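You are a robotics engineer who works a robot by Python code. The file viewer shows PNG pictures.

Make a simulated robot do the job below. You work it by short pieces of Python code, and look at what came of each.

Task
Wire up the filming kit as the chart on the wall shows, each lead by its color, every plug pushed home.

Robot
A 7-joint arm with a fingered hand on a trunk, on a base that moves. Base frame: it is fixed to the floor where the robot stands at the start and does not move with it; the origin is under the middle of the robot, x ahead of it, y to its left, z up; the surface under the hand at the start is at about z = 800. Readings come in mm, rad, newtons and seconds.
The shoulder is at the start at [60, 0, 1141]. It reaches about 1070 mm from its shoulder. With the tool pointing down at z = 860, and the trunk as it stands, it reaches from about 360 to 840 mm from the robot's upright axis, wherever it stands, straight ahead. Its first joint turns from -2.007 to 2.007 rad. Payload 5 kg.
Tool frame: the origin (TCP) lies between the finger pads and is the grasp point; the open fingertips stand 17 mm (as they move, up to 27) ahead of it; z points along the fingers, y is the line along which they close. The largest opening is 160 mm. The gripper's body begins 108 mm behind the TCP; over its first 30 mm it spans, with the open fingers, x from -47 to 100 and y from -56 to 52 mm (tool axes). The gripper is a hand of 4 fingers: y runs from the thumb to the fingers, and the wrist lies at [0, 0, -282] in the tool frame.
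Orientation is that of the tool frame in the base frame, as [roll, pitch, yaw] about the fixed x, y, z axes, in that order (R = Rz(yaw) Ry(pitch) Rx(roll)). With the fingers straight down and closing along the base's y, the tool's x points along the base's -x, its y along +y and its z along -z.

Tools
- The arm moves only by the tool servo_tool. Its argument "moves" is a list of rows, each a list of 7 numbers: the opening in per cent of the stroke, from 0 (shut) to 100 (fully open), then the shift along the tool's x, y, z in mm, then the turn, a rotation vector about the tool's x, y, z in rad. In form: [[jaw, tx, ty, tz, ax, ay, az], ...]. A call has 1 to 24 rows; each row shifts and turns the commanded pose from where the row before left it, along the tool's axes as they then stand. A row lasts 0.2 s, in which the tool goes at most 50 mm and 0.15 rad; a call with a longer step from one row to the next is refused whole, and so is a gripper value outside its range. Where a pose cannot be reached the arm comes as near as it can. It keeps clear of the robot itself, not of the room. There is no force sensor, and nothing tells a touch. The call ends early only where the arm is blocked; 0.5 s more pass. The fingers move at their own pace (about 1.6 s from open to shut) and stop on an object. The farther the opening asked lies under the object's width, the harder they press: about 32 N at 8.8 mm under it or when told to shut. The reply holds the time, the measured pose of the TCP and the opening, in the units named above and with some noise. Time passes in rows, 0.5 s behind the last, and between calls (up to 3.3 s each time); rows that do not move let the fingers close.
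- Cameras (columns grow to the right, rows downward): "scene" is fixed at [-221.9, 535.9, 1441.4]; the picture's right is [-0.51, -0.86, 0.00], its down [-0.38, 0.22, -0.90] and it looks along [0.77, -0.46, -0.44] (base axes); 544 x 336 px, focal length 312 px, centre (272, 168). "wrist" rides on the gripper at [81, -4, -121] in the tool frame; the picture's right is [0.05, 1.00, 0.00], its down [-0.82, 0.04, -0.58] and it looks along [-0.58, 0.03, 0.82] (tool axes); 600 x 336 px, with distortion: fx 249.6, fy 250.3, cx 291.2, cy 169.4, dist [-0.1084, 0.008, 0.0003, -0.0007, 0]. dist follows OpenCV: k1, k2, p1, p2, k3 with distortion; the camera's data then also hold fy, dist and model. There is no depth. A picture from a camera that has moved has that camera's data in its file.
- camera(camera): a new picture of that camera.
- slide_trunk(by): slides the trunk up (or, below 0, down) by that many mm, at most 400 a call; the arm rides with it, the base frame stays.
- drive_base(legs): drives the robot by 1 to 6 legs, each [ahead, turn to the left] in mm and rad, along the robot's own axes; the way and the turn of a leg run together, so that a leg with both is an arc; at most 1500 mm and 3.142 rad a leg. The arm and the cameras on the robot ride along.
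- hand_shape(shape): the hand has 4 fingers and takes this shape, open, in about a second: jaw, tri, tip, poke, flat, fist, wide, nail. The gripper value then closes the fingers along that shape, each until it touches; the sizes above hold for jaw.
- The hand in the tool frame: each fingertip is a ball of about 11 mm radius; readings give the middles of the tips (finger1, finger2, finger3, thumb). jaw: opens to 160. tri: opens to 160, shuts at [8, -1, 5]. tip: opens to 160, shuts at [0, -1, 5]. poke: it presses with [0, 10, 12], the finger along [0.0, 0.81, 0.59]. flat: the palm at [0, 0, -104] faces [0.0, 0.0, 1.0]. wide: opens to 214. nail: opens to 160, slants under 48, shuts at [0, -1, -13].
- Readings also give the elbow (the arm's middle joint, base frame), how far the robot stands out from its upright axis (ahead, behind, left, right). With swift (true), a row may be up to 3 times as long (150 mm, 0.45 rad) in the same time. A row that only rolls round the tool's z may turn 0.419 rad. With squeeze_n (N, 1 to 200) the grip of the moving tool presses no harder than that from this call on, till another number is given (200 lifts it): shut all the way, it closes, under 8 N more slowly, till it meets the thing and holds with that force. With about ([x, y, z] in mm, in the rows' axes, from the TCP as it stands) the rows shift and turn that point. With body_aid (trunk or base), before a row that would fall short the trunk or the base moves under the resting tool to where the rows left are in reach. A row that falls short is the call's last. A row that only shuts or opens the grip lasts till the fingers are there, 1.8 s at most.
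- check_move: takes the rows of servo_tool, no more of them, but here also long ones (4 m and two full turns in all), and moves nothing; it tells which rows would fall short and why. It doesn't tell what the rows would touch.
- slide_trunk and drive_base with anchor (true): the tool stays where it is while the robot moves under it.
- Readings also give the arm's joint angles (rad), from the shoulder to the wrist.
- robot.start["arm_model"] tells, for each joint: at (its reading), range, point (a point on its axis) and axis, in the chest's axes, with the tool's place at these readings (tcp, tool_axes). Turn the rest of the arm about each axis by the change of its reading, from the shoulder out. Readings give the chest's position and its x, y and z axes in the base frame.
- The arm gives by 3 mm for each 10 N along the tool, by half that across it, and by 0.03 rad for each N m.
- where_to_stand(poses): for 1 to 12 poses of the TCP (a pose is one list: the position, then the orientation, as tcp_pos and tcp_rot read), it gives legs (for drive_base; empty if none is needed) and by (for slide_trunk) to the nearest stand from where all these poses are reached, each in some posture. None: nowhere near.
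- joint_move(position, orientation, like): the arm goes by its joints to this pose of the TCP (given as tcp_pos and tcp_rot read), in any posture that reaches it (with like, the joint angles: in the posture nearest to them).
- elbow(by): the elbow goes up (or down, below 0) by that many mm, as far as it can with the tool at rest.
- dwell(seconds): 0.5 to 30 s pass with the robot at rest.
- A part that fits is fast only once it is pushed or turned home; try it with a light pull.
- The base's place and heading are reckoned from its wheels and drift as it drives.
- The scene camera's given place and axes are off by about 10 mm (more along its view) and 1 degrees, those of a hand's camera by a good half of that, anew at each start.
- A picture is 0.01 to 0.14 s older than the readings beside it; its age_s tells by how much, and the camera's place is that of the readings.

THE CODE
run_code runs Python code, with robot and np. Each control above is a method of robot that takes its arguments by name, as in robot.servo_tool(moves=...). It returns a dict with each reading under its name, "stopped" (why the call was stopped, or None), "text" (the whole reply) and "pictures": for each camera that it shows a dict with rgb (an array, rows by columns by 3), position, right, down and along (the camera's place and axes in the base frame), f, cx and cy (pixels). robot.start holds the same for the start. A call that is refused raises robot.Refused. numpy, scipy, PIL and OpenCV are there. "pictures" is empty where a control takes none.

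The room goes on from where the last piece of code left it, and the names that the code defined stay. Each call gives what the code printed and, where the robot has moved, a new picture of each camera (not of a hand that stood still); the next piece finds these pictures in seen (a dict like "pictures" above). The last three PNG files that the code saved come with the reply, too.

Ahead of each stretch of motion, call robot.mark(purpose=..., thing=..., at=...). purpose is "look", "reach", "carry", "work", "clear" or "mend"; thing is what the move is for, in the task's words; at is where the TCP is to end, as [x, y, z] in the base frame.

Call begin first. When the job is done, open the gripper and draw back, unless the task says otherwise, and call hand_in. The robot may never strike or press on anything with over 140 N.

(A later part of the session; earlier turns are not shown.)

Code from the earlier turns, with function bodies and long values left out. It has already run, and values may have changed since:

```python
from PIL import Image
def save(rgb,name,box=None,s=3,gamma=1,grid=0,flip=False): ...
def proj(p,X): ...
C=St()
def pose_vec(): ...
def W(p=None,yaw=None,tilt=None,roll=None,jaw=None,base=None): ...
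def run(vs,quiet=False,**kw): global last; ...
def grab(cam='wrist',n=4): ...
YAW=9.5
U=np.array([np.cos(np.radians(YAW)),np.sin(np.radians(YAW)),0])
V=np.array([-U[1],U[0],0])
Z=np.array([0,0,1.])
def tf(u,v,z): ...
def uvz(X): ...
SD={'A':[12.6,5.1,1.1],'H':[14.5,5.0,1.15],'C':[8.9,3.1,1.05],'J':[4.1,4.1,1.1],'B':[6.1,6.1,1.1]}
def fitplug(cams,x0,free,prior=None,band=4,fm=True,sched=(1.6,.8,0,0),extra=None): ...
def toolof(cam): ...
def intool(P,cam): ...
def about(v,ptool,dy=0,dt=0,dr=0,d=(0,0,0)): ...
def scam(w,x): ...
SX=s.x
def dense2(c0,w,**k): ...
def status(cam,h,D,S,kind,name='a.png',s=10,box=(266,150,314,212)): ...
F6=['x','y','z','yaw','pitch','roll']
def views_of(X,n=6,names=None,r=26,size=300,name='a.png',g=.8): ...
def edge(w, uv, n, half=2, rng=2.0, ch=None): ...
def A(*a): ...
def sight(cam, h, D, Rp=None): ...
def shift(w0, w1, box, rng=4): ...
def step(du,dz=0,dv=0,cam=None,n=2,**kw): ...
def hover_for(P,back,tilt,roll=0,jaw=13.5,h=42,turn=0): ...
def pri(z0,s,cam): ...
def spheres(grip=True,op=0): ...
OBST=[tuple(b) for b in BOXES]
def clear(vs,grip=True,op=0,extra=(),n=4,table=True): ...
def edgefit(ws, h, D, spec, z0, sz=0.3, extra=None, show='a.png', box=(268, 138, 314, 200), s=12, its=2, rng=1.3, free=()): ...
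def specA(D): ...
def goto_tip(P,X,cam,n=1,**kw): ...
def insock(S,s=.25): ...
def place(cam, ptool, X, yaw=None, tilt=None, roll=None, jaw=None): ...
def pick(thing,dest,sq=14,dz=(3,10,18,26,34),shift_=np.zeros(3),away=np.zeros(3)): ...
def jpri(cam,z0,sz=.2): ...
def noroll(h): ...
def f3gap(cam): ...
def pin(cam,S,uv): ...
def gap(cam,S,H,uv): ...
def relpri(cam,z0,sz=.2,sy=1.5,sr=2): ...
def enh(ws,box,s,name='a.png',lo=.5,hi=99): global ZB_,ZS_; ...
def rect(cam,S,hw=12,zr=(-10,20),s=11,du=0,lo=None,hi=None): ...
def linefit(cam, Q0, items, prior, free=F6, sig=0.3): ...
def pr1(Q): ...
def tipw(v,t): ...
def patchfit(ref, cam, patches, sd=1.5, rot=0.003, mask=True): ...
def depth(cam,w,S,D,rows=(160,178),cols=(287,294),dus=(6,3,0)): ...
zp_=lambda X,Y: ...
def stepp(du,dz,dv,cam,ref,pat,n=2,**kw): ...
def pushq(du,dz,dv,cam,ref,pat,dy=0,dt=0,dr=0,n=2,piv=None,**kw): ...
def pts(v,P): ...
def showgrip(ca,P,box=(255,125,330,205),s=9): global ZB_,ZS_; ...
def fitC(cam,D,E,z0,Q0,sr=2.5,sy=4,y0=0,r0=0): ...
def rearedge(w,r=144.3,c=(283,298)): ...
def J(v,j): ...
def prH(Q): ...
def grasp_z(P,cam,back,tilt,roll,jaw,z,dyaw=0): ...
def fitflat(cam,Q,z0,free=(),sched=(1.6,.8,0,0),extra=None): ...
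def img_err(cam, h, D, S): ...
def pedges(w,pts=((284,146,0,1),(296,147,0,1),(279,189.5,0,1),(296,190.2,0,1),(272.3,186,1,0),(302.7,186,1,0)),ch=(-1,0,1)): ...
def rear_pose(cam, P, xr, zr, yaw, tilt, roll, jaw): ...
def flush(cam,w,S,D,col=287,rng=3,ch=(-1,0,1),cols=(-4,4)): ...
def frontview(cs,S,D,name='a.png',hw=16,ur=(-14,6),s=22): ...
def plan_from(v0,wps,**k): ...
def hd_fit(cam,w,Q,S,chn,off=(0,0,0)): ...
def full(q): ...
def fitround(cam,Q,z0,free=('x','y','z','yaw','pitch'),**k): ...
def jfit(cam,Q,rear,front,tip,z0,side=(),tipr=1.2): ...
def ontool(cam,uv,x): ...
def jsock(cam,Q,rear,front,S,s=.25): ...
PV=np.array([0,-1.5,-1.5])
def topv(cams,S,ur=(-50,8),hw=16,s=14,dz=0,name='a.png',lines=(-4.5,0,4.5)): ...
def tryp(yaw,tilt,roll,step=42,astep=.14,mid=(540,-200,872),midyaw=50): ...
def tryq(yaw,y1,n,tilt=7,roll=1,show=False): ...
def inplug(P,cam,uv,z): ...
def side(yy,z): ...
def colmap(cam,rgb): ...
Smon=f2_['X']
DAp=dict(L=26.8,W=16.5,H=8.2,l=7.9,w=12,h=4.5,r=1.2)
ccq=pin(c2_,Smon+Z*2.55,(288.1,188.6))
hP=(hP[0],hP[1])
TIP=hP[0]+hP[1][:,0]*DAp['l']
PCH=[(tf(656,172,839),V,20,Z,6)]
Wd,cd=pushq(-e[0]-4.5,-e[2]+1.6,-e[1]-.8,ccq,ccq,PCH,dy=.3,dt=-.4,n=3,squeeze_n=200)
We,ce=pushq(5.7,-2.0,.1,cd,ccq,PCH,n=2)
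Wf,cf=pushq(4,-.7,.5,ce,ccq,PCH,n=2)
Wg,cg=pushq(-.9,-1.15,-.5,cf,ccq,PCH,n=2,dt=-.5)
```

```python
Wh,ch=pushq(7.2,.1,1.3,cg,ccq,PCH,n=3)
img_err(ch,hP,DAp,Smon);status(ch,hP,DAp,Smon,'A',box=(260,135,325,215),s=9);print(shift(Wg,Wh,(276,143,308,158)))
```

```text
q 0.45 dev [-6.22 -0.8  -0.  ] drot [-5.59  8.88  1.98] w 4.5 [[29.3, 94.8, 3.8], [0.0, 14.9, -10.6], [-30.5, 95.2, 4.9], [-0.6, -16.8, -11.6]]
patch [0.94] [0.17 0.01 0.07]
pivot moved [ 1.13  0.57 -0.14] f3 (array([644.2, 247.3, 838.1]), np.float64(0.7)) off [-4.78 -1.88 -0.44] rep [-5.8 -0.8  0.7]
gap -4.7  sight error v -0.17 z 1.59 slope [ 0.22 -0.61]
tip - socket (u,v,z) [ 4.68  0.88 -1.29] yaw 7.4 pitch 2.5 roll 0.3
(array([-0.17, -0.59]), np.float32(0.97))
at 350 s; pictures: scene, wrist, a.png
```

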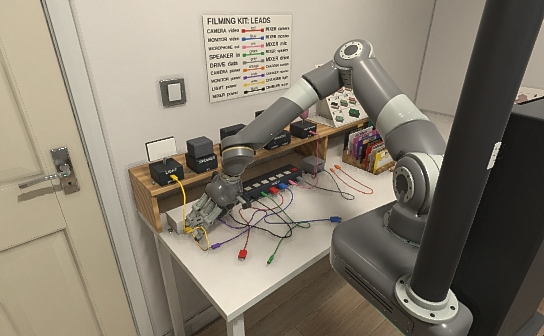

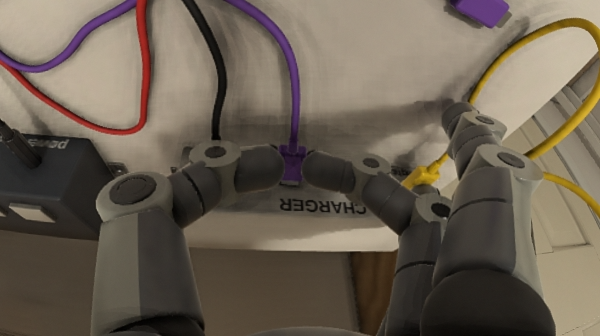

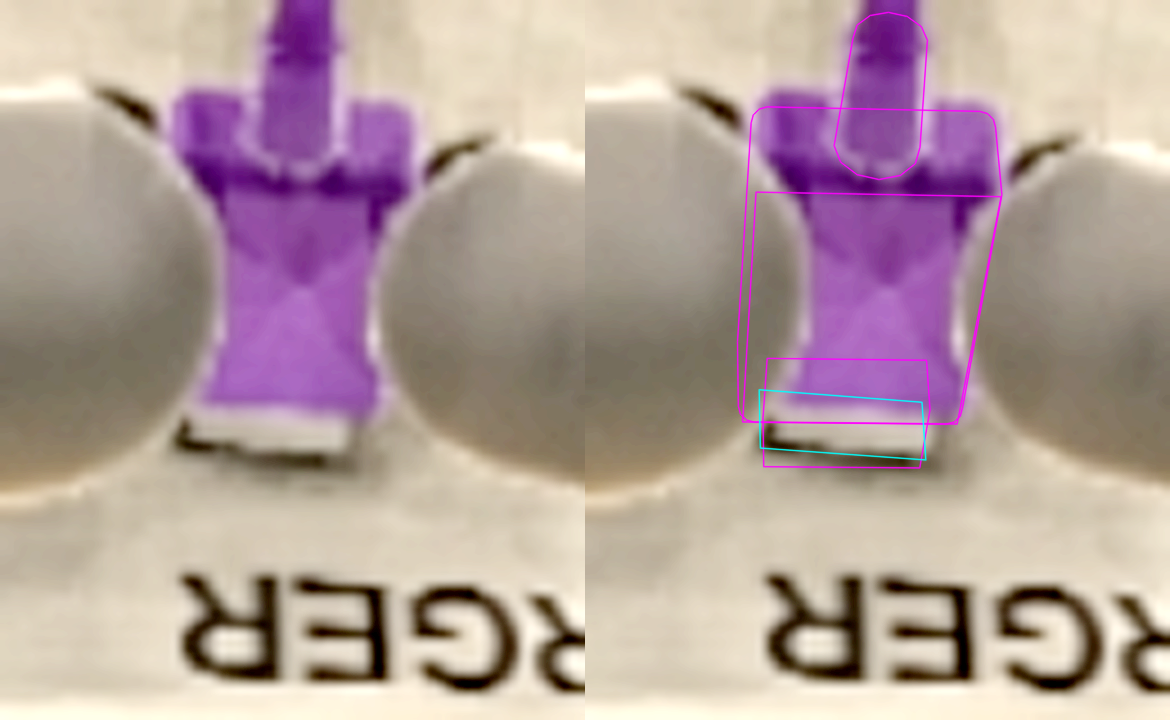

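```python
Wi,ci=pushq(-5.2,.2,-1.9,ch,ccq,PCH,n=2,dy=-.5)
img_err(ci,hP,DAp,Smon);print(shift(Wh,Wi,(276,143,308,158)))
enh([We,Wh,Wi],(272,170,306,196),13,name='a.png')
print(proj(ci,Smon+Z*2.55-V*6.3),proj(ci,Smon+Z*2.55+V*6.3))
```

```text
q 0.31 dev [ 5.12  1.67 -0.23] drot [ 3.14 -3.61  3.64] w 4.5 [[29.3, 94.8, 3.8], [0.0, 14.9, -10.6], [-30.5, 95.2, 4.9], [-0.6, -16.8, -11.6]]
patch [0.95] [ 0.16  0.   -0.01]
pivot moved [ 0.06 -0.07  0.08] f3 (array([644.7, 247.3, 838.4]), np.float64(0.2)) off [ 0.48 -0.17 -0.68] rep [-0.8  1.   0.5]
gap -4.7  sight error v -0.23 z 1.67 slope [ 0.22 -0.61]
(array([0.03, 0.03]), np.float32(0.995))
[279.06 184.23] [297.46 185.45]
at 351 s; pictures: scene, wrist, a.png
```

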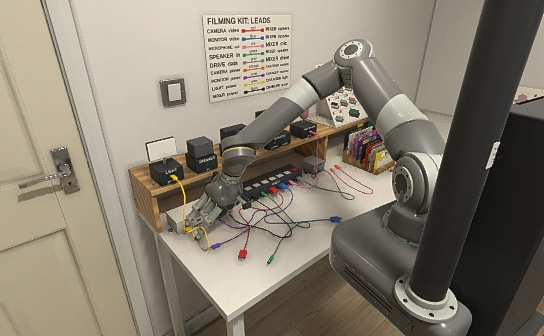

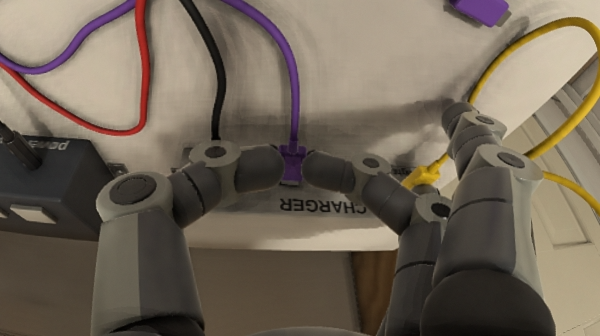

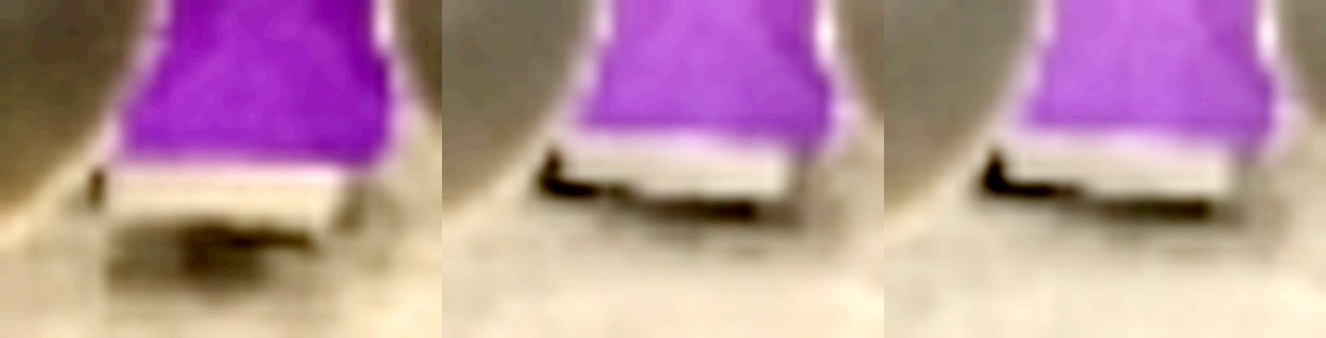

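```python
Wj,cj=pushq(-1.9,.55,.2,ci,ccq,PCH,n=1)
img_err(cj,hP,DAp,Smon);print(shift(Wi,Wj,(276,143,308,158)),shift(Wi,Wj,(282,172,300,183)))
enh([We,Wi,Wj],(272,170,306,196),13,name='a.png')
print(proj(cj,Smon+Z*2.55-V*6.3),proj(cj,Smon+Z*2.55+V*6.3))
```

```text
q 0.20 dev [ 1.79 -0.21 -0.31] drot [-0.29  0.31 -1.19] w 4.6 [[29.3, 94.8, 3.8], [-0.1, 13.3, -11.1], [-30.5, 95.2, 4.9], [-0.6, -16.8, -11.6]]
patch [0.95] [ 0.04  0.04 -0.02]
pivot moved [-0.06 -0.01  0.21] f3 (array([644.8, 247.3, 838.6]), np.float64(0.1)) off [ 2.31 -0.34 -1.01] rep [1.  0.7 0.3]
gap -4.7  sight error v -0.21 z 1.85 slope [ 0.22 -0.61]
(array([-0.08, -0.06]), np.float32(0.989)) (array([ 0.01, -0.15]), np.float32(0.986))
[279.04 184.  ] [297.43 185.22]
at 352 s; pictures: scene, wrist, a.png
```

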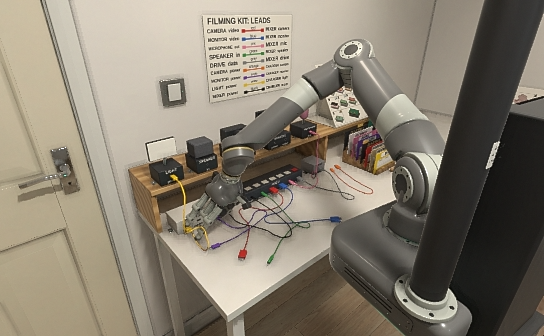

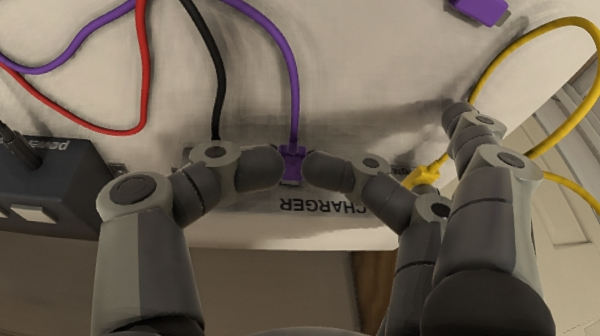

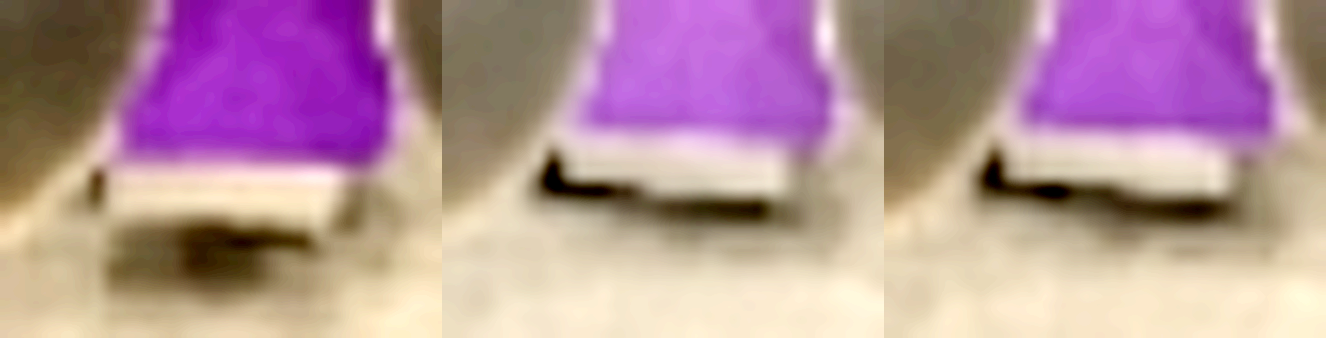

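```python
Wk,ck=pushq(0,.2,-1.4,cj,ccq,PCH,n=1)
img_err(ck,hP,DAp,Smon);print(shift(Wj,Wk,(276,143,308,158)),shift(Wj,Wk,(282,172,300,183)))
enh([We,Wj,Wk],(272,170,306,196),13,name='a.png')
print(proj(ck,Smon+Z*2.55-V*6.3),proj(ck,Smon+Z*2.55+V*6.3))
```

```text
q 0.33 dev [-0.27  0.9  -0.38] drot [ 1.34 -0.9   0.3 ] w 4.5 [[29.3, 94.8, 3.8], [0.5, 15.1, -11.4], [-30.5, 95.2, 4.9], [-0.6, -16.8, -11.6]]
patch [0.94] [ 0.09  0.05 -0.07]
pivot moved [-0.18 -0.44 -0.21] f3 (array([644.5, 246.8, 838.5]), np.float64(0.4)) off [ 2.13  0.61 -1.46] rep [ 0.7  1.6 -0.1]
gap -4.5  sight error v -0.62 z 1.52 slope [ 0.22 -0.61]
(array([ 0.06, -0.07]), np.float32(0.995)) (array([0.03, 0.1 ]), np.float32(0.994))
[279.66 184.48] [298.03 185.67]
at 352 s; pictures: scene, wrist, a.png
```

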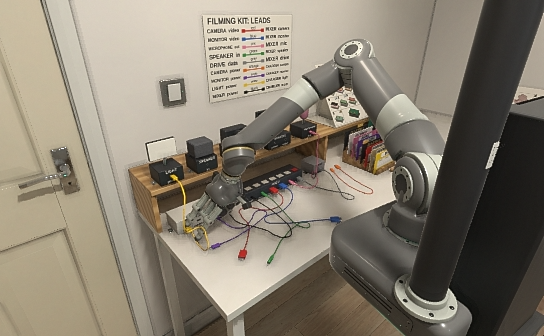

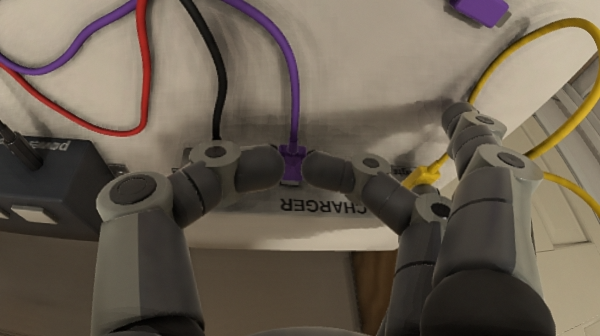

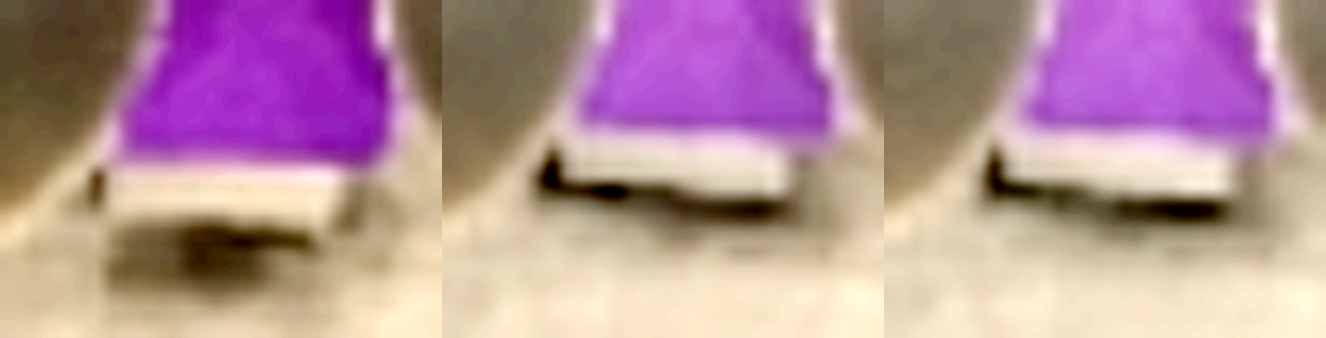

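```python
Wl,cl=pushq(6.3,.8,.1,ck,ccq,PCH,n=3)
img_err(cl,hP,DAp,Smon);print(shift(Wk,Wl,(276,143,308,158)),shift(Wk,Wl,(282,172,300,181)))
enh([Wk,Wl],(266,138,316,196),13,name='a.png')
print(proj(cl,Smon+Z*2.55-V*6.3),proj(cl,Smon+Z*2.55+V*6.3))
```

```text
q 0.39 dev [-5.67 -0.66 -0.33] drot [-1.05  4.19  1.39] w 4.6 [[29.3, 94.8, 3.8], [0.5, 15.1, -11.4], [-30.5, 95.2, 4.9], [-0.6, -16.8, -11.6]]
patch [0.94] [ 0.14  0.08 -0.01]
pivot moved [ 0.75 -0.45  0.32] f3 (array([645.2, 246.4, 838.8]), np.float64(-0.3)) off [-3.4   0.02 -1.8 ] rep [-5.2  0.7 -1. ]
gap -5.2  sight error v -1.24 z 2.33 slope [ 0.22 -0.61]
(array([0.11, 0.05]), np.float32(0.985)) (array([ 0.2 , -0.28]), np.float32(0.989))
[280.51 183.48] [298.89 184.72]
at 353 s; pictures: scene, wrist, a.png
```

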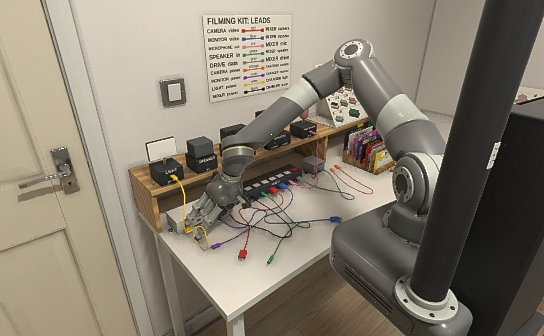

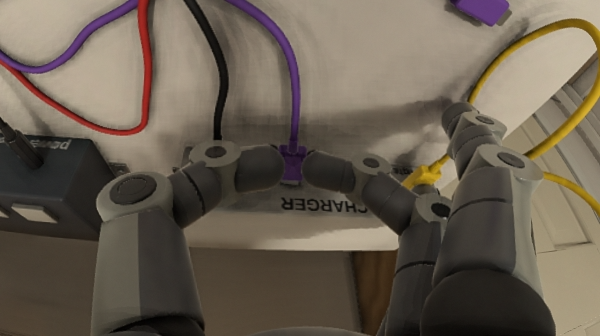

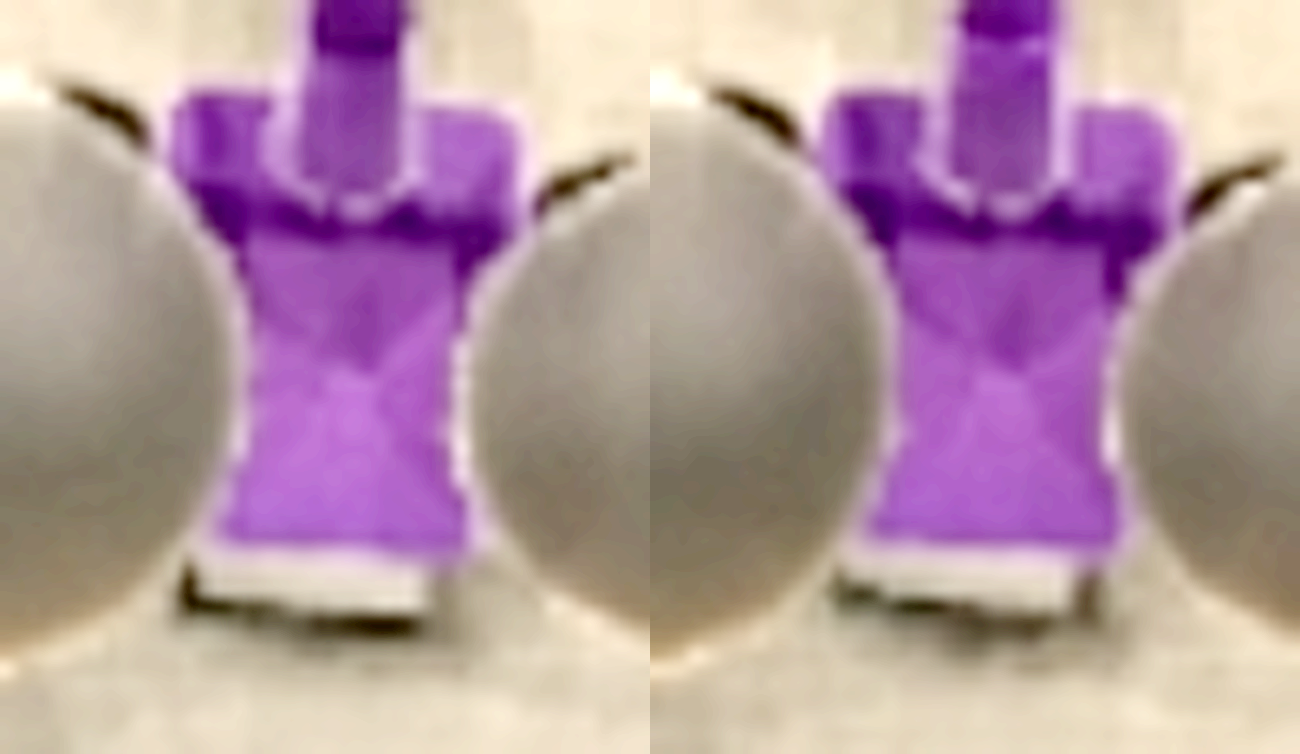

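```python
Wn,cn=pushq(3.4,.1,.7,cl,ccq,PCH,n=2)
img_err(cn,hP,DAp,Smon);print(shift(Wl,Wn,(276,143,308,158)),shift(Wl,Wn,(282,172,300,179)))
enh([Wl,Wn],(266,138,316,196),13,name='a.png')
print(proj(cn,Smon+Z*2.55-V*6.3),proj(cn,Smon+Z*2.55+V*6.3))
```

```text
q 0.60 dev [-0.76 -0.1   0.86] drot [-0.88  0.25  1.26] w 4.6 [[29.3, 94.8, 3.8], [0.5, 15.1, -11.4], [-30.5, 95.2, 4.9], [-0.4, -17.0, -12.6]]
patch [0.94] [ 0.14 -0.01 -0.02]
pivot moved [2.78 0.63 0.93] f3 (array([647.9, 247. , 839.6]), np.float64(-3.0)) off [-4.02 -0.09 -0.95] rep [-5.6  1.3  0.9]
gap -8.0  sight error v -1.23 z 4.97 slope [ 0.22 -0.61]
(array([ 0.51, -0.75]), np.float32(0.922)) (array([ 0.28, -1.84]), np.float32(0.966))
[280.26 180.01] [298.85 181.34]
at 354 s; pictures: scene, wrist, a.png
```

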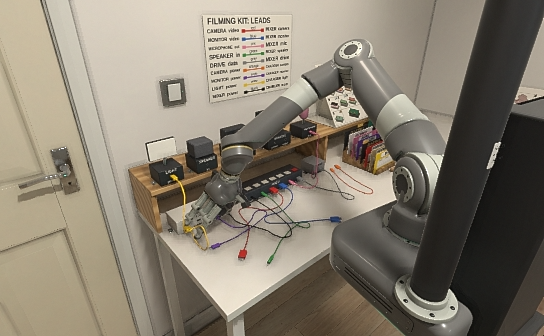

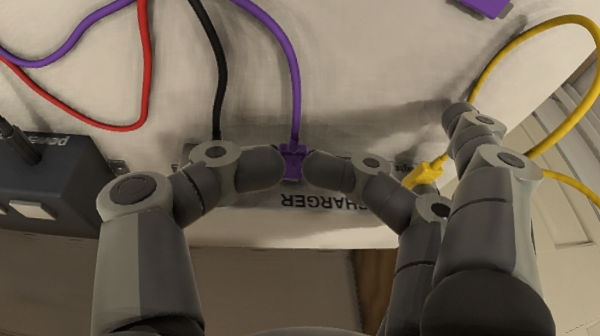

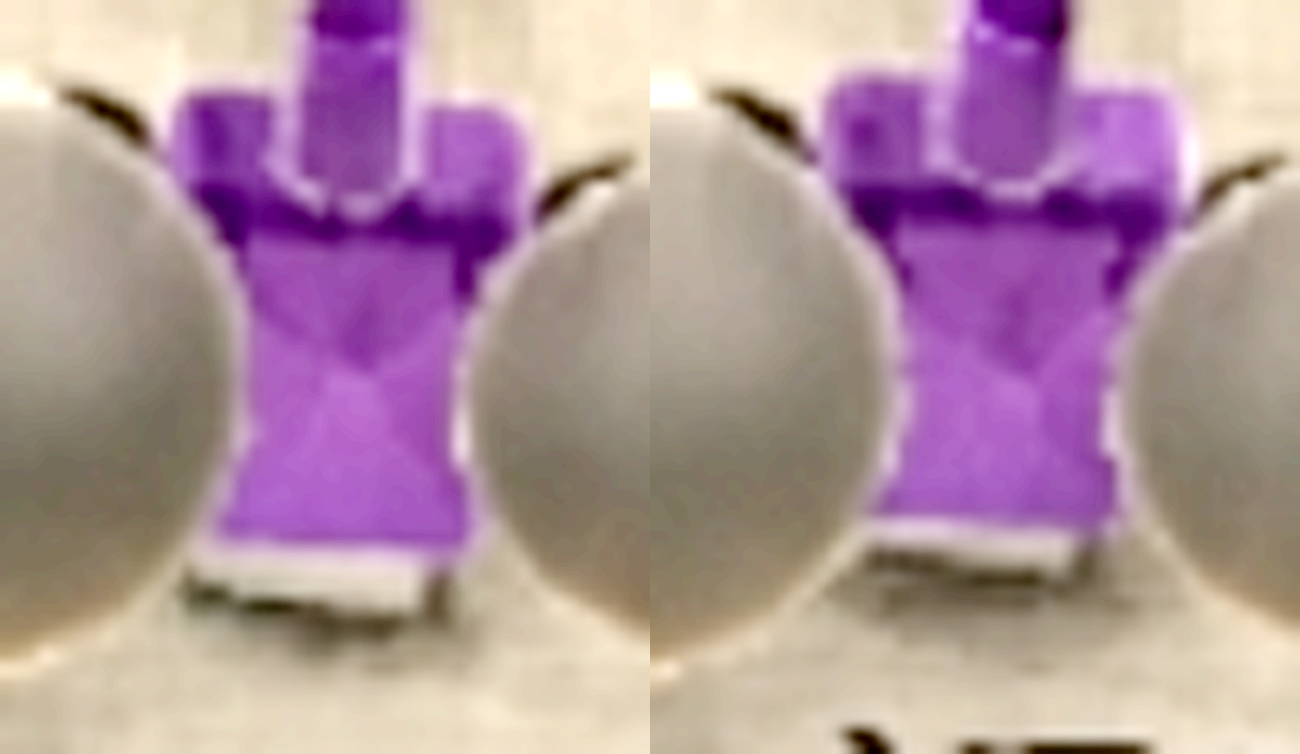

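```python
Wo,co=pushq(1.4,-.2,.2,cn,ccq,PCH,n=1)
img_err(co,hP,DAp,Smon);print(shift(Wn,Wo,(276,143,308,158)),shift(Wn,Wo,(282,170,300,177)))
enh([Wn,Wo],(266,138,316,196),13,name='a.png')
print(proj(co,Smon+Z*2.55-V*6.3),proj(co,Smon+Z*2.55+V*6.3),uvz(C.p),pose_vec()[3:])
```

```text
q 0.28 dev [-0.93 -0.19  0.12] drot [-0.48 -1.65  4.19] w 4.6 [[29.3, 94.8, 3.8], [0.5, 15.1, -11.4], [-30.5, 95.2, 4.9], [-0.4, -17.0, -12.6]]
patch [0.93] [ 0.18 -0.03  0.02]
pivot moved [ 0.63  0.11 -0.01] f3 (array([648.1, 247.1, 839.6]), np.float64(-3.2)) off [-4.77 -0.31 -0.81] rep [-6.4  1.1  0.9]
gap -8.7  sight error v -1.30 z 5.34 slope [ 0.23 -0.61]
(array([ 0.23, -0.01]), np.float32(0.976)) (array([0.19, 0.03]), np.float32(0.986))
[280.32 179.5 ] [298.96 180.89] [637.25 149.46 826.72] [16.85 20.88  4.35  0.  ]
at 354 s; pictures: scene, wrist, a.png
```

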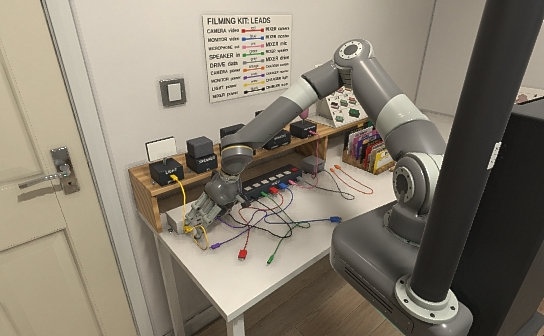

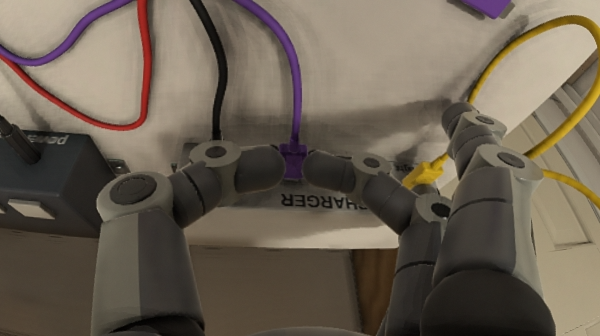

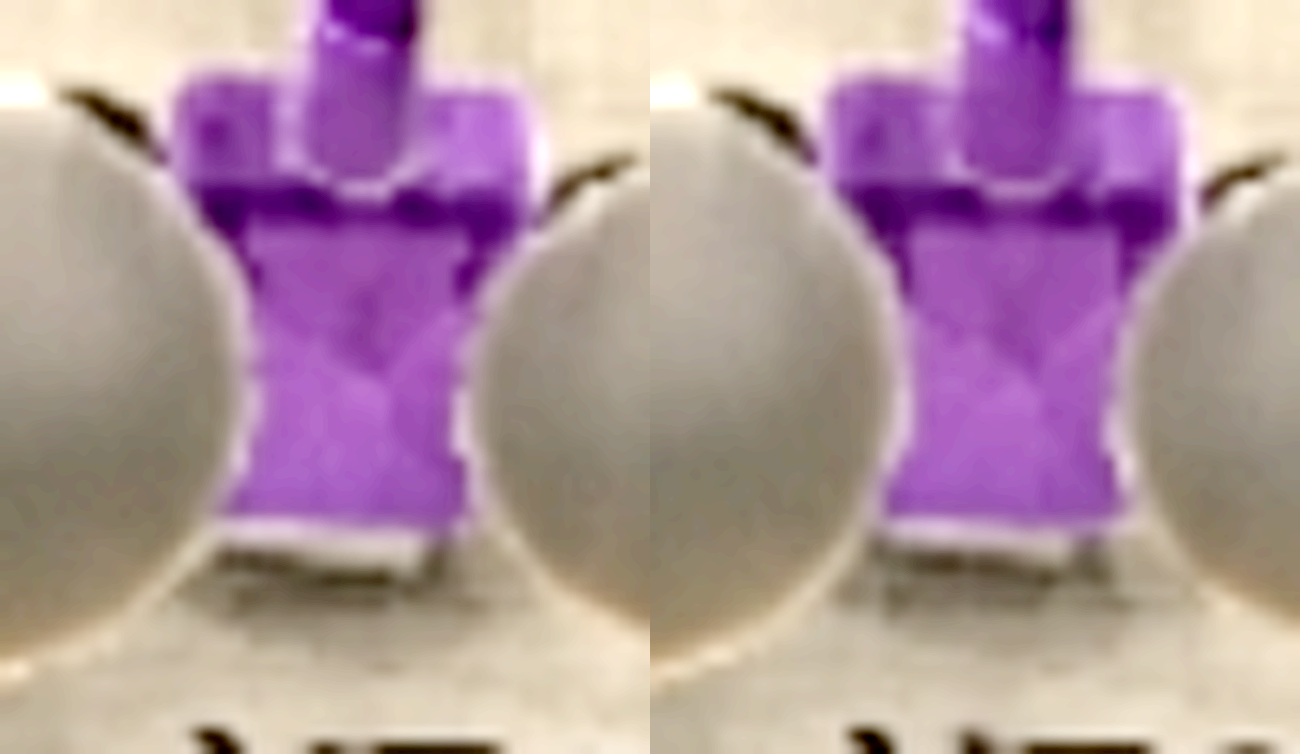

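```python
def slide(cam,d): 
    o=dict(cam);o['position']=cam['position']+d;return o
dfix=-2.6*(U+.22*V-.61*Z)
ccq=slide(ccq,dfix);co=slide(co,dfix)
robot.mark(purpose='work',thing='push purple USB-A plug home from behind',at=list(np.round(tf(623,151,824))))
p=C.p-U*5.6+V*.2+Z*.3
r=run([W(p),W(p,jaw=10.5),W(p,jaw=10.5)],quiet=True);print(r['gripper_width'],r['fingertips'])
vb_=W(tf(617.0,149.2,823.3),YAW+5,21,3,10.5)
vs=[W(tf(623,149.3,826.5),YAW+6,21,3.6,10.5),vb_];clear(vs,grip=False,op=4)
r=run(vs)
Wi=grab('wrist',8);ci=dense2(co,Wi);print(ci['q'],ci['dev']);ci=patchfit(ccq,ci,PCH,mask=False,rot=.001,sd=.9);print(ci['ncc'],ci['dev'],uvz(toolof(ci)[0]))
Q=full(dict(DAp,**dict(zip('xyz',Smon-U*4.3-V*.6)),yaw=YAW+8,pitch=0,roll=0))
Pi_=fitplug([ci],Q,F6,prior=lambda q:insock(Smon)(full(q)),sched=(.8,0,0));print(uvz(Pi_['pos']-Smon),Pi_['yaw']-YAW,Pi_['pitch'],Pi_['roll'],Pi_['rms'])
showgrip(ci,Pi_,box=(260,135,325,205),s=10)
```

```text
17.3 [[29.8, 125.0, -14.5], [0.9, 19.1, -11.5], [-29.9, 124.7, -14.7], [-0.1, -21.1, -14.1]]
clearance: [(-0.8, 'thk1', 'box18', 'row', 1.0), (5.1, 'th', 'box18', 'row', 0.7), (13.6, 'f3', 'box1', 'row', 0.0), (19.1, 'f3', 'box19', 'row', 1.0)]
t 356.3 tcp [585.0, 249.3, 823.3] err [1.09 0.31 0.  ] roterr(mrad) [ 3.  1. -3.] w 17.2 stop None
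0.8991016745567322 [6.45 0.29 0.01]
[0.95] [ 0.79 -0.83 -0.44] [616.84 148.1  823.62]
[-5.75 -0.96  0.06] 9.031063984661177 -3.689347782627015 2.365256498030404 0.507686746081971
front [-31.38  -0.39  11.01] tip [-38.54   0.02  14.31] rel yaw 3.3 pitch -24.7 roll 0.1
rear [-7.07 -1.79 -0.2 ]
at 356 s; pictures: scene, wrist, a.png
```

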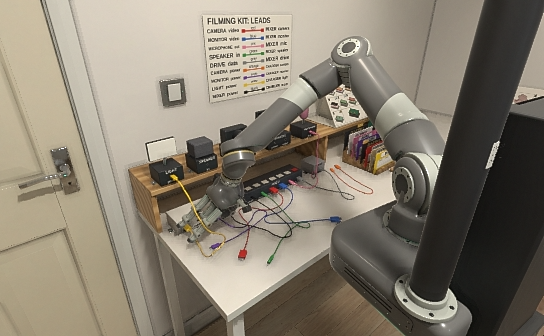

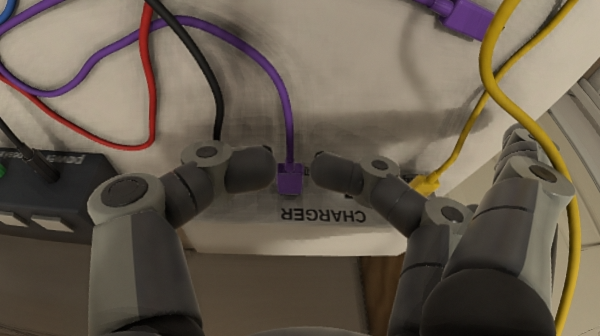

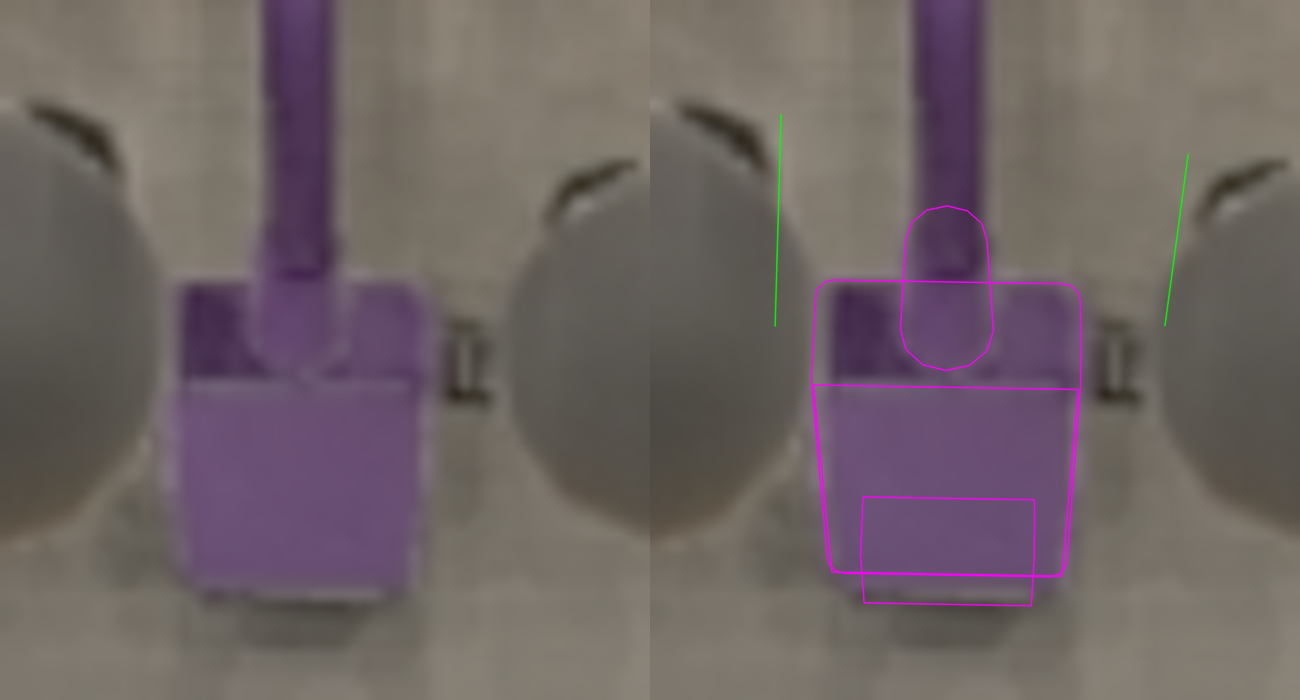

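```python
p=C.p-U*.9
r=run([W(p,jaw=1.4),W(p,jaw=1.4)],quiet=True);print(r['gripper_width'],r['fingertips'])
v0=pose_vec()
vs=[about(v0,PV,dy=dy,d=U*du+V*dv+Z*dz) for du,dv,dz,dy in((3,.6,0,-.4),(6.5,2,0,-1),(10,3.6,0,-1.6),(12.8,4.6,0,-2))]
r=run(vs);print(r['fingertips'])
Wk=grab('wrist',8);ck=dense2(ci,Wk);print(ck['q'],ck['dev']);ck=patchfit(ccq,ck,PCH,mask=False,rot=.001,sd=.7);print(ck['ncc'],ck['dev'],uvz(toolof(ck)[0]),uvz(toolof(ck)[0]-C.p))
enh([Wi,Wk],(262,140,322,210),11,name='b.png');frontview([ci,ck],Smon,DAp)
```

```text
0.0 [[29.3, 118.5, -9.3], [-0.5, 4.7, -13.4], [-30.3, 118.3, -9.4], [0.6, -11.3, -13.5]]
t 359.3 tcp [593.9, 254.8, 823.7] err [-1.05 -0.68  0.4 ] roterr(mrad) [ 8. -2. 20.] w 0.0 stop None
[[30.0, 94.6, 4.2], [-0.5, 4.7, -13.4], [-29.5, 97.3, 3.1], [0.6, -11.3, -13.5]]
0.7384131550788879 [-2.17  0.24  0.92]
[0.94] [ 0.05 -0.03 -0.08] [626.64 152.9  824.47] [-2.31 -0.88  1.17]
at 364 s; pictures: scene, wrist, b.png, a.png
```

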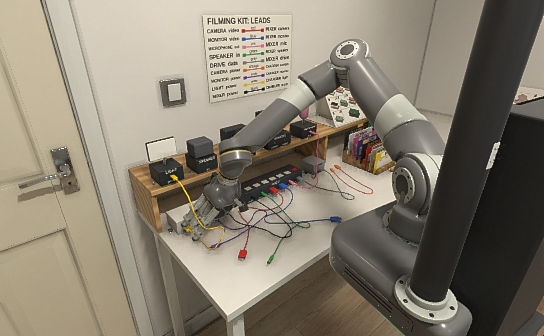

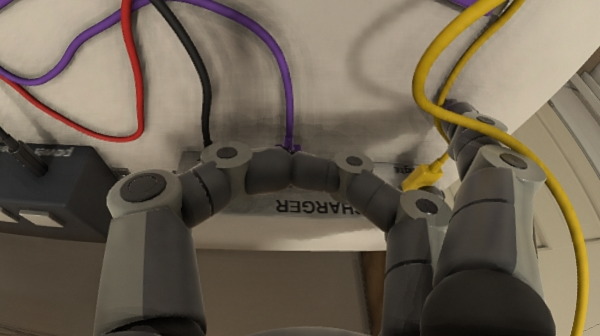

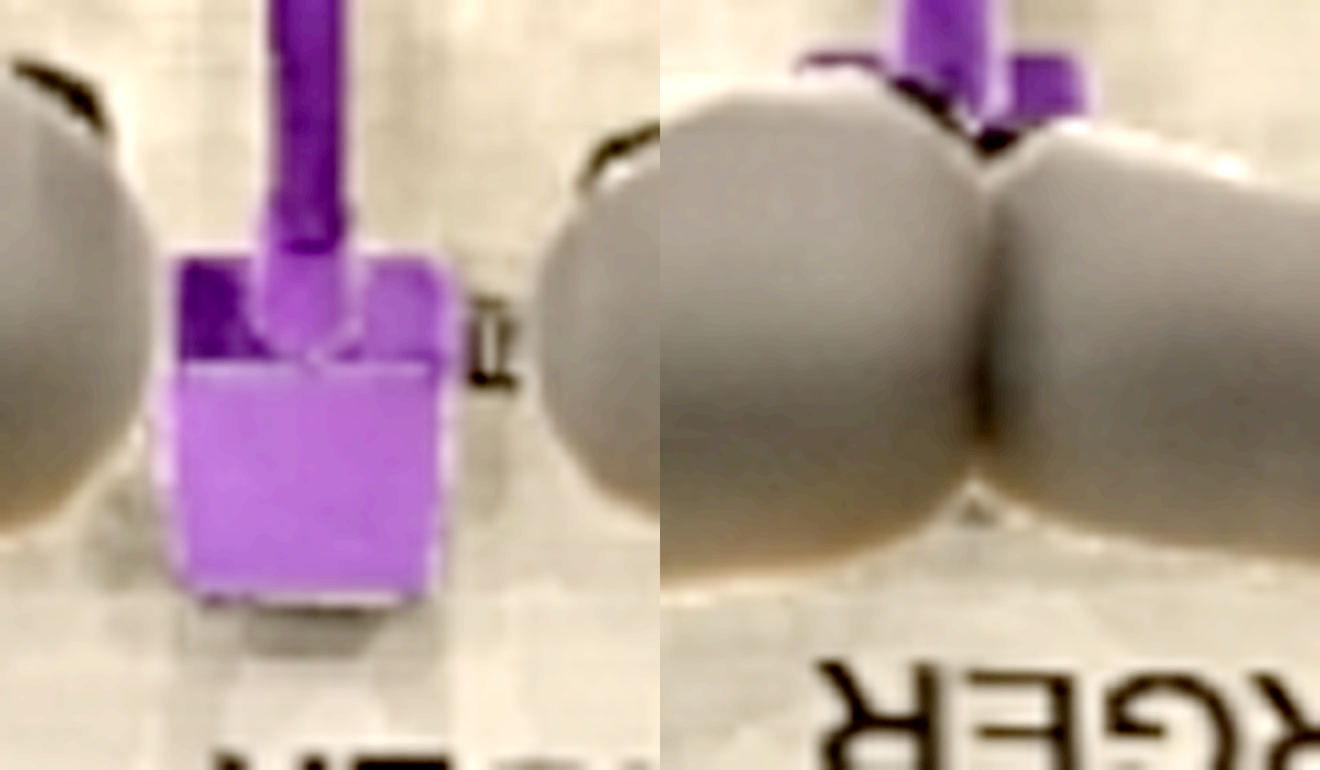

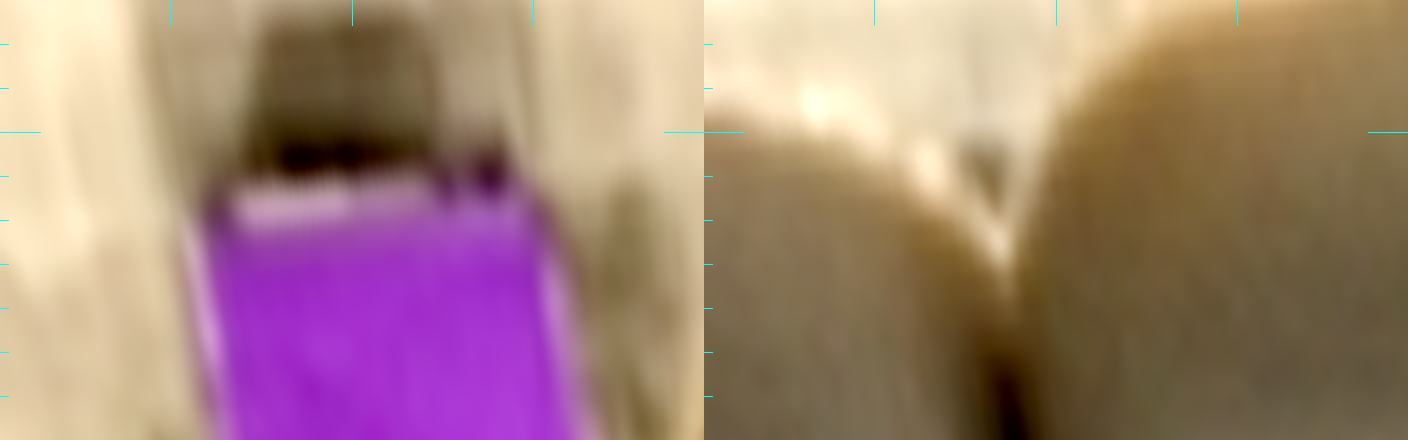

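```python
for out in(3,4.5,6):
    Q=full(dict(DAp,**dict(zip('xyz',Smon-U*out)),yaw=YAW+5,pitch=10,roll=0))
    it=[((-26.8+.35,y,-3.75),(0,1,0),uv) for y,uv in((-6,(277,144.4)),(6,(297,144.7)))]+[((-26.8+.35,8.25,-1.5),(0,0,1),(300.2,147.5)),((-26.8+.35,-8.25,-2.5),(0,0,1),(274.3,145.6))]
    P_=linefit(ck,Q,it,lambda q:insock(Smon)(q)+[((Smon-q['pos'])@q['R'][:,0]-out)/.2]);print(out,'yaw %.1f pitch %.1f roll %.1f'%(P_['yaw']-YAW,P_['pitch'],P_['roll']),'rear',uvz(P_['pos']-P_['R'][:,0]*26.8),P_['res']);h_=intool(P_,ck);print('   tool rear',h_[0]-h_[1][:,0]*26.8)
sc_=scam(grab('scene',16),SX);Image.fromarray(save(sc_['rgb'],None,(160,165,250,265),9,.9)).save('a.png')
```

```text
3 yaw 4.4 pitch 14.2 roll 0.1 rear [626.97 149.78 817.17] [-0.3  0.3 -2.1  2.  -0.   0.   0.1 -0.4]
   tool rear [ 2.5  -3.6   6.62]
4.5 yaw 4.7 pitch 10.0 roll 0.3 rear [625.08 149.48 819.03] [-0.3  0.3 -2.8  2.7 -0.   0.   0.2 -0.6]
   tool rear [ 3.61 -3.61  4.2 ]
6 yaw 4.9 pitch 6.6 roll 0.5 rear [623.37 149.21 820.68] [-0.3  0.2 -3.5  3.5 -0.1  0.   0.3 -0.7]
   tool rear [ 4.63 -3.62  2.03]
at 375 s; pictures: a.png
```

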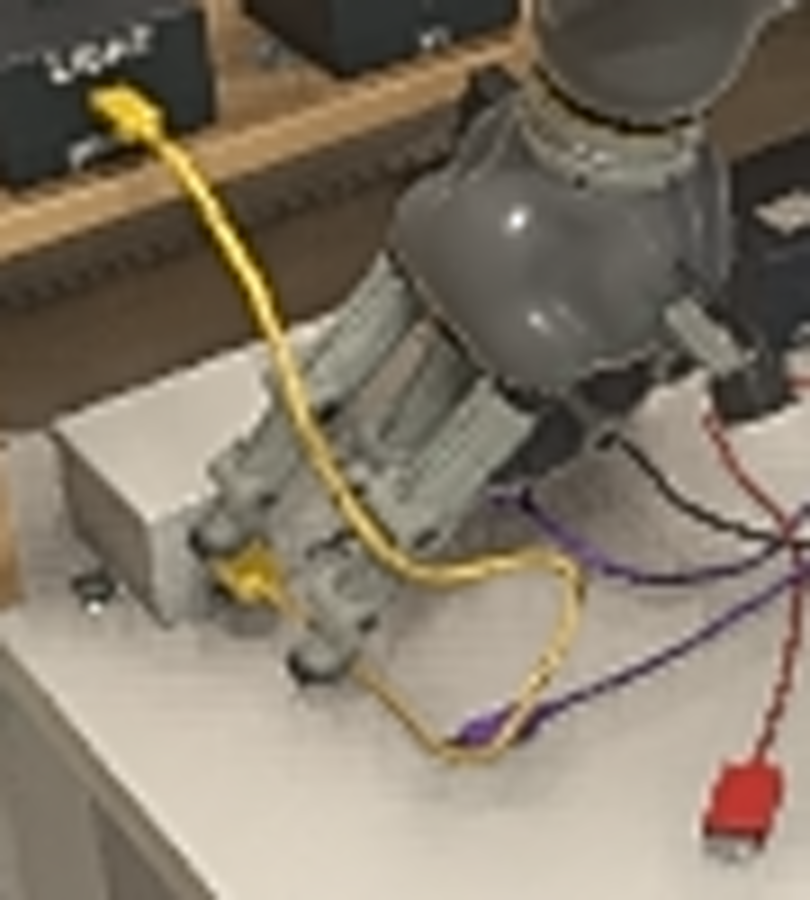

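```python
robot.mark(purpose='mend',thing='purple USB-A plug drooping in CHARGER monitor',at=list(np.round(tf(616,150,824))))
p=C.p.copy()
vs=[W(p+Z*3-U*1.5,yaw=YAW+4,jaw=4),W(p+Z*4-U*3,yaw=YAW+4.5,jaw=10.5),W(p+Z*4-U*4,yaw=YAW+4.5,jaw=10.5),W(tf(616,150.8,824),YAW+4.5,25,3,10.5)]
r=run(vs);print(r['fingertips'])
Wi=grab('wrist',8);ci=dense2(ck,Wi);print(ci['q'],ci['dev']);ci=patchfit(ccq,ci,PCH,mask=False,rot=.001,sd=.9);print(ci['ncc'],ci['dev'],uvz(toolof(ci)[0]))
enh([Wi],(262,135,322,210),12,name='b.png');frontview([ci],Smon,DAp)
```

```text
t 377.2 tcp [584.0, 250.7, 823.8] err [ 1.34  0.3  -0.2 ] roterr(mrad) [-0.  1. -5.] w 16.8 stop None
[[30.0, 124.5, -15.4], [0.4, 19.1, -12.0], [-30.5, 123.4, -14.3], [0.2, -20.4, -14.8]]
0.9256568551063538 [ 2.2  -0.18 -0.41]
[0.95] [ 0.36 -0.04 -0.08] [616.19 149.64 824.51]
at 377 s; pictures: scene, wrist, b.png, a.png
```

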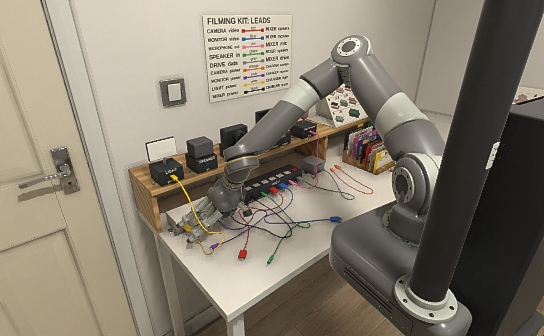

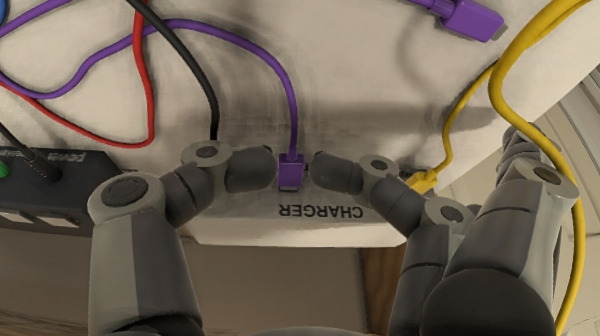

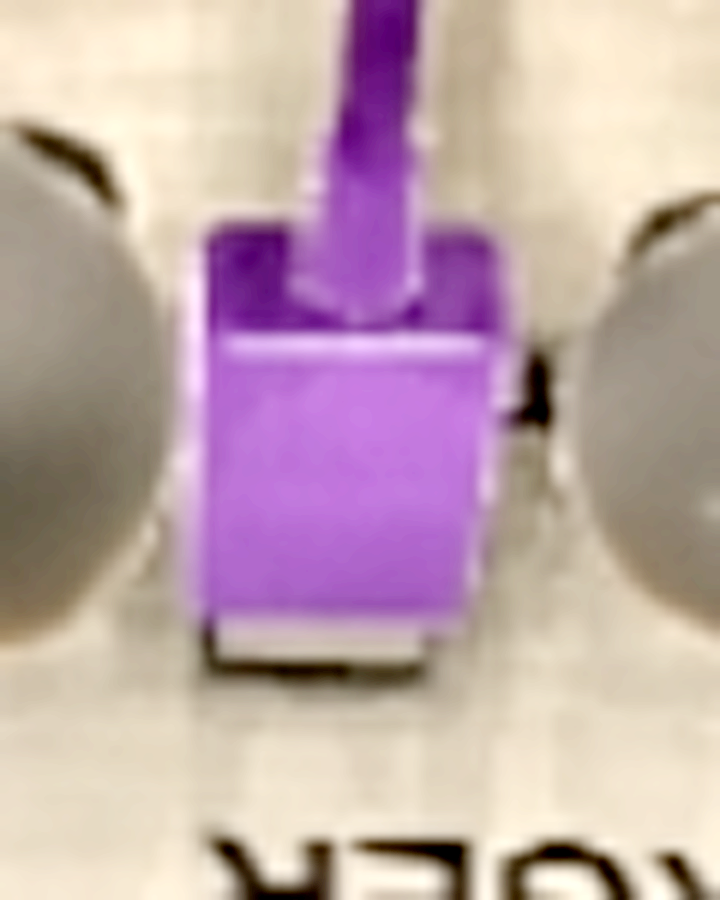

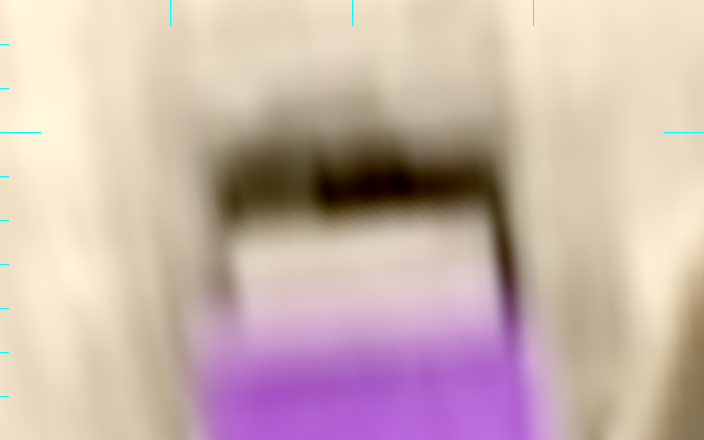

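```python
print(OBST); print(DAp); print(uvz(Smon), SD, TIP, PV)
Wj=grab('wrist',10); cj=patchfit(ccq,dense2(ci,Wj),PCH,mask=False,rot=.001,sd=.8); print(cj['ncc'],uvz(toolof(cj)[0]))
save(Wj['rgb'],'b.png',None,2,.8)
enh([Wj],(255,125,330,205),10)
```

```text
[(655.7, 735, -287, 9.5, 800.5, 848.5), (655.7, 735, 80, 276, 800.5, 848.5), (655.7, 735, -428, -355, 800.5, 848.5), (696, 850, -900, 322, 944.6, 959.6), (706.7, 786, -82.3, 25.6, 959.6, 1007.6), (706.7, 786, -259, -143.3, 959.6, 1007.6), (706.7, 786, -417, -329, 959.6, 1007.6), (706.7, 786, 84, 160, 959.6, 1007.6), (706.7, 786, 208, 284, 959.6, 1007.6), (300, 850, -1200, 322, 780, 801), (470, 700, -760, -558, 800, 940), (618, 656, -266, -249, 820, 827.5), (618, 656, -214.5, -205, 819, 828.5), (618, 656, -399, -386, 820, 827.5), (618, 656, -172, -152, 818, 829.5), (618, 656, -124.2, -104, 818, 829.5), (618, 656, -71.2, -61.8, 819, 828.5), (618, 656, -23.5, -13.5, 819, 828.8), (618, 656, 99.6, 109.6, 819, 828.8), (618, 656, 241.2, 257.6, 819.7, 827.9)]
{'L': 26.8, 'W': 16.5, 'H': 8.2, 'l': 7.9, 'w': 12, 'h': 4.5, 'r': 1.2}
[655.7  151.98 824.43] {'A': [12.6, 5.1, 1.1], 'H': [14.5, 5.0, 1.15], 'C': [9.2, 3.3, 1.05], 'J': [4.1, 4.1, 1.1], 'B': [6.1, 6.1, 1.1]} [-29.53  -1.49  12.52] [ 0.  -1.5 -1.5]
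[0.95] [616.37 149.69 824.44]
at 377 s; pictures: b.png, a.png
```

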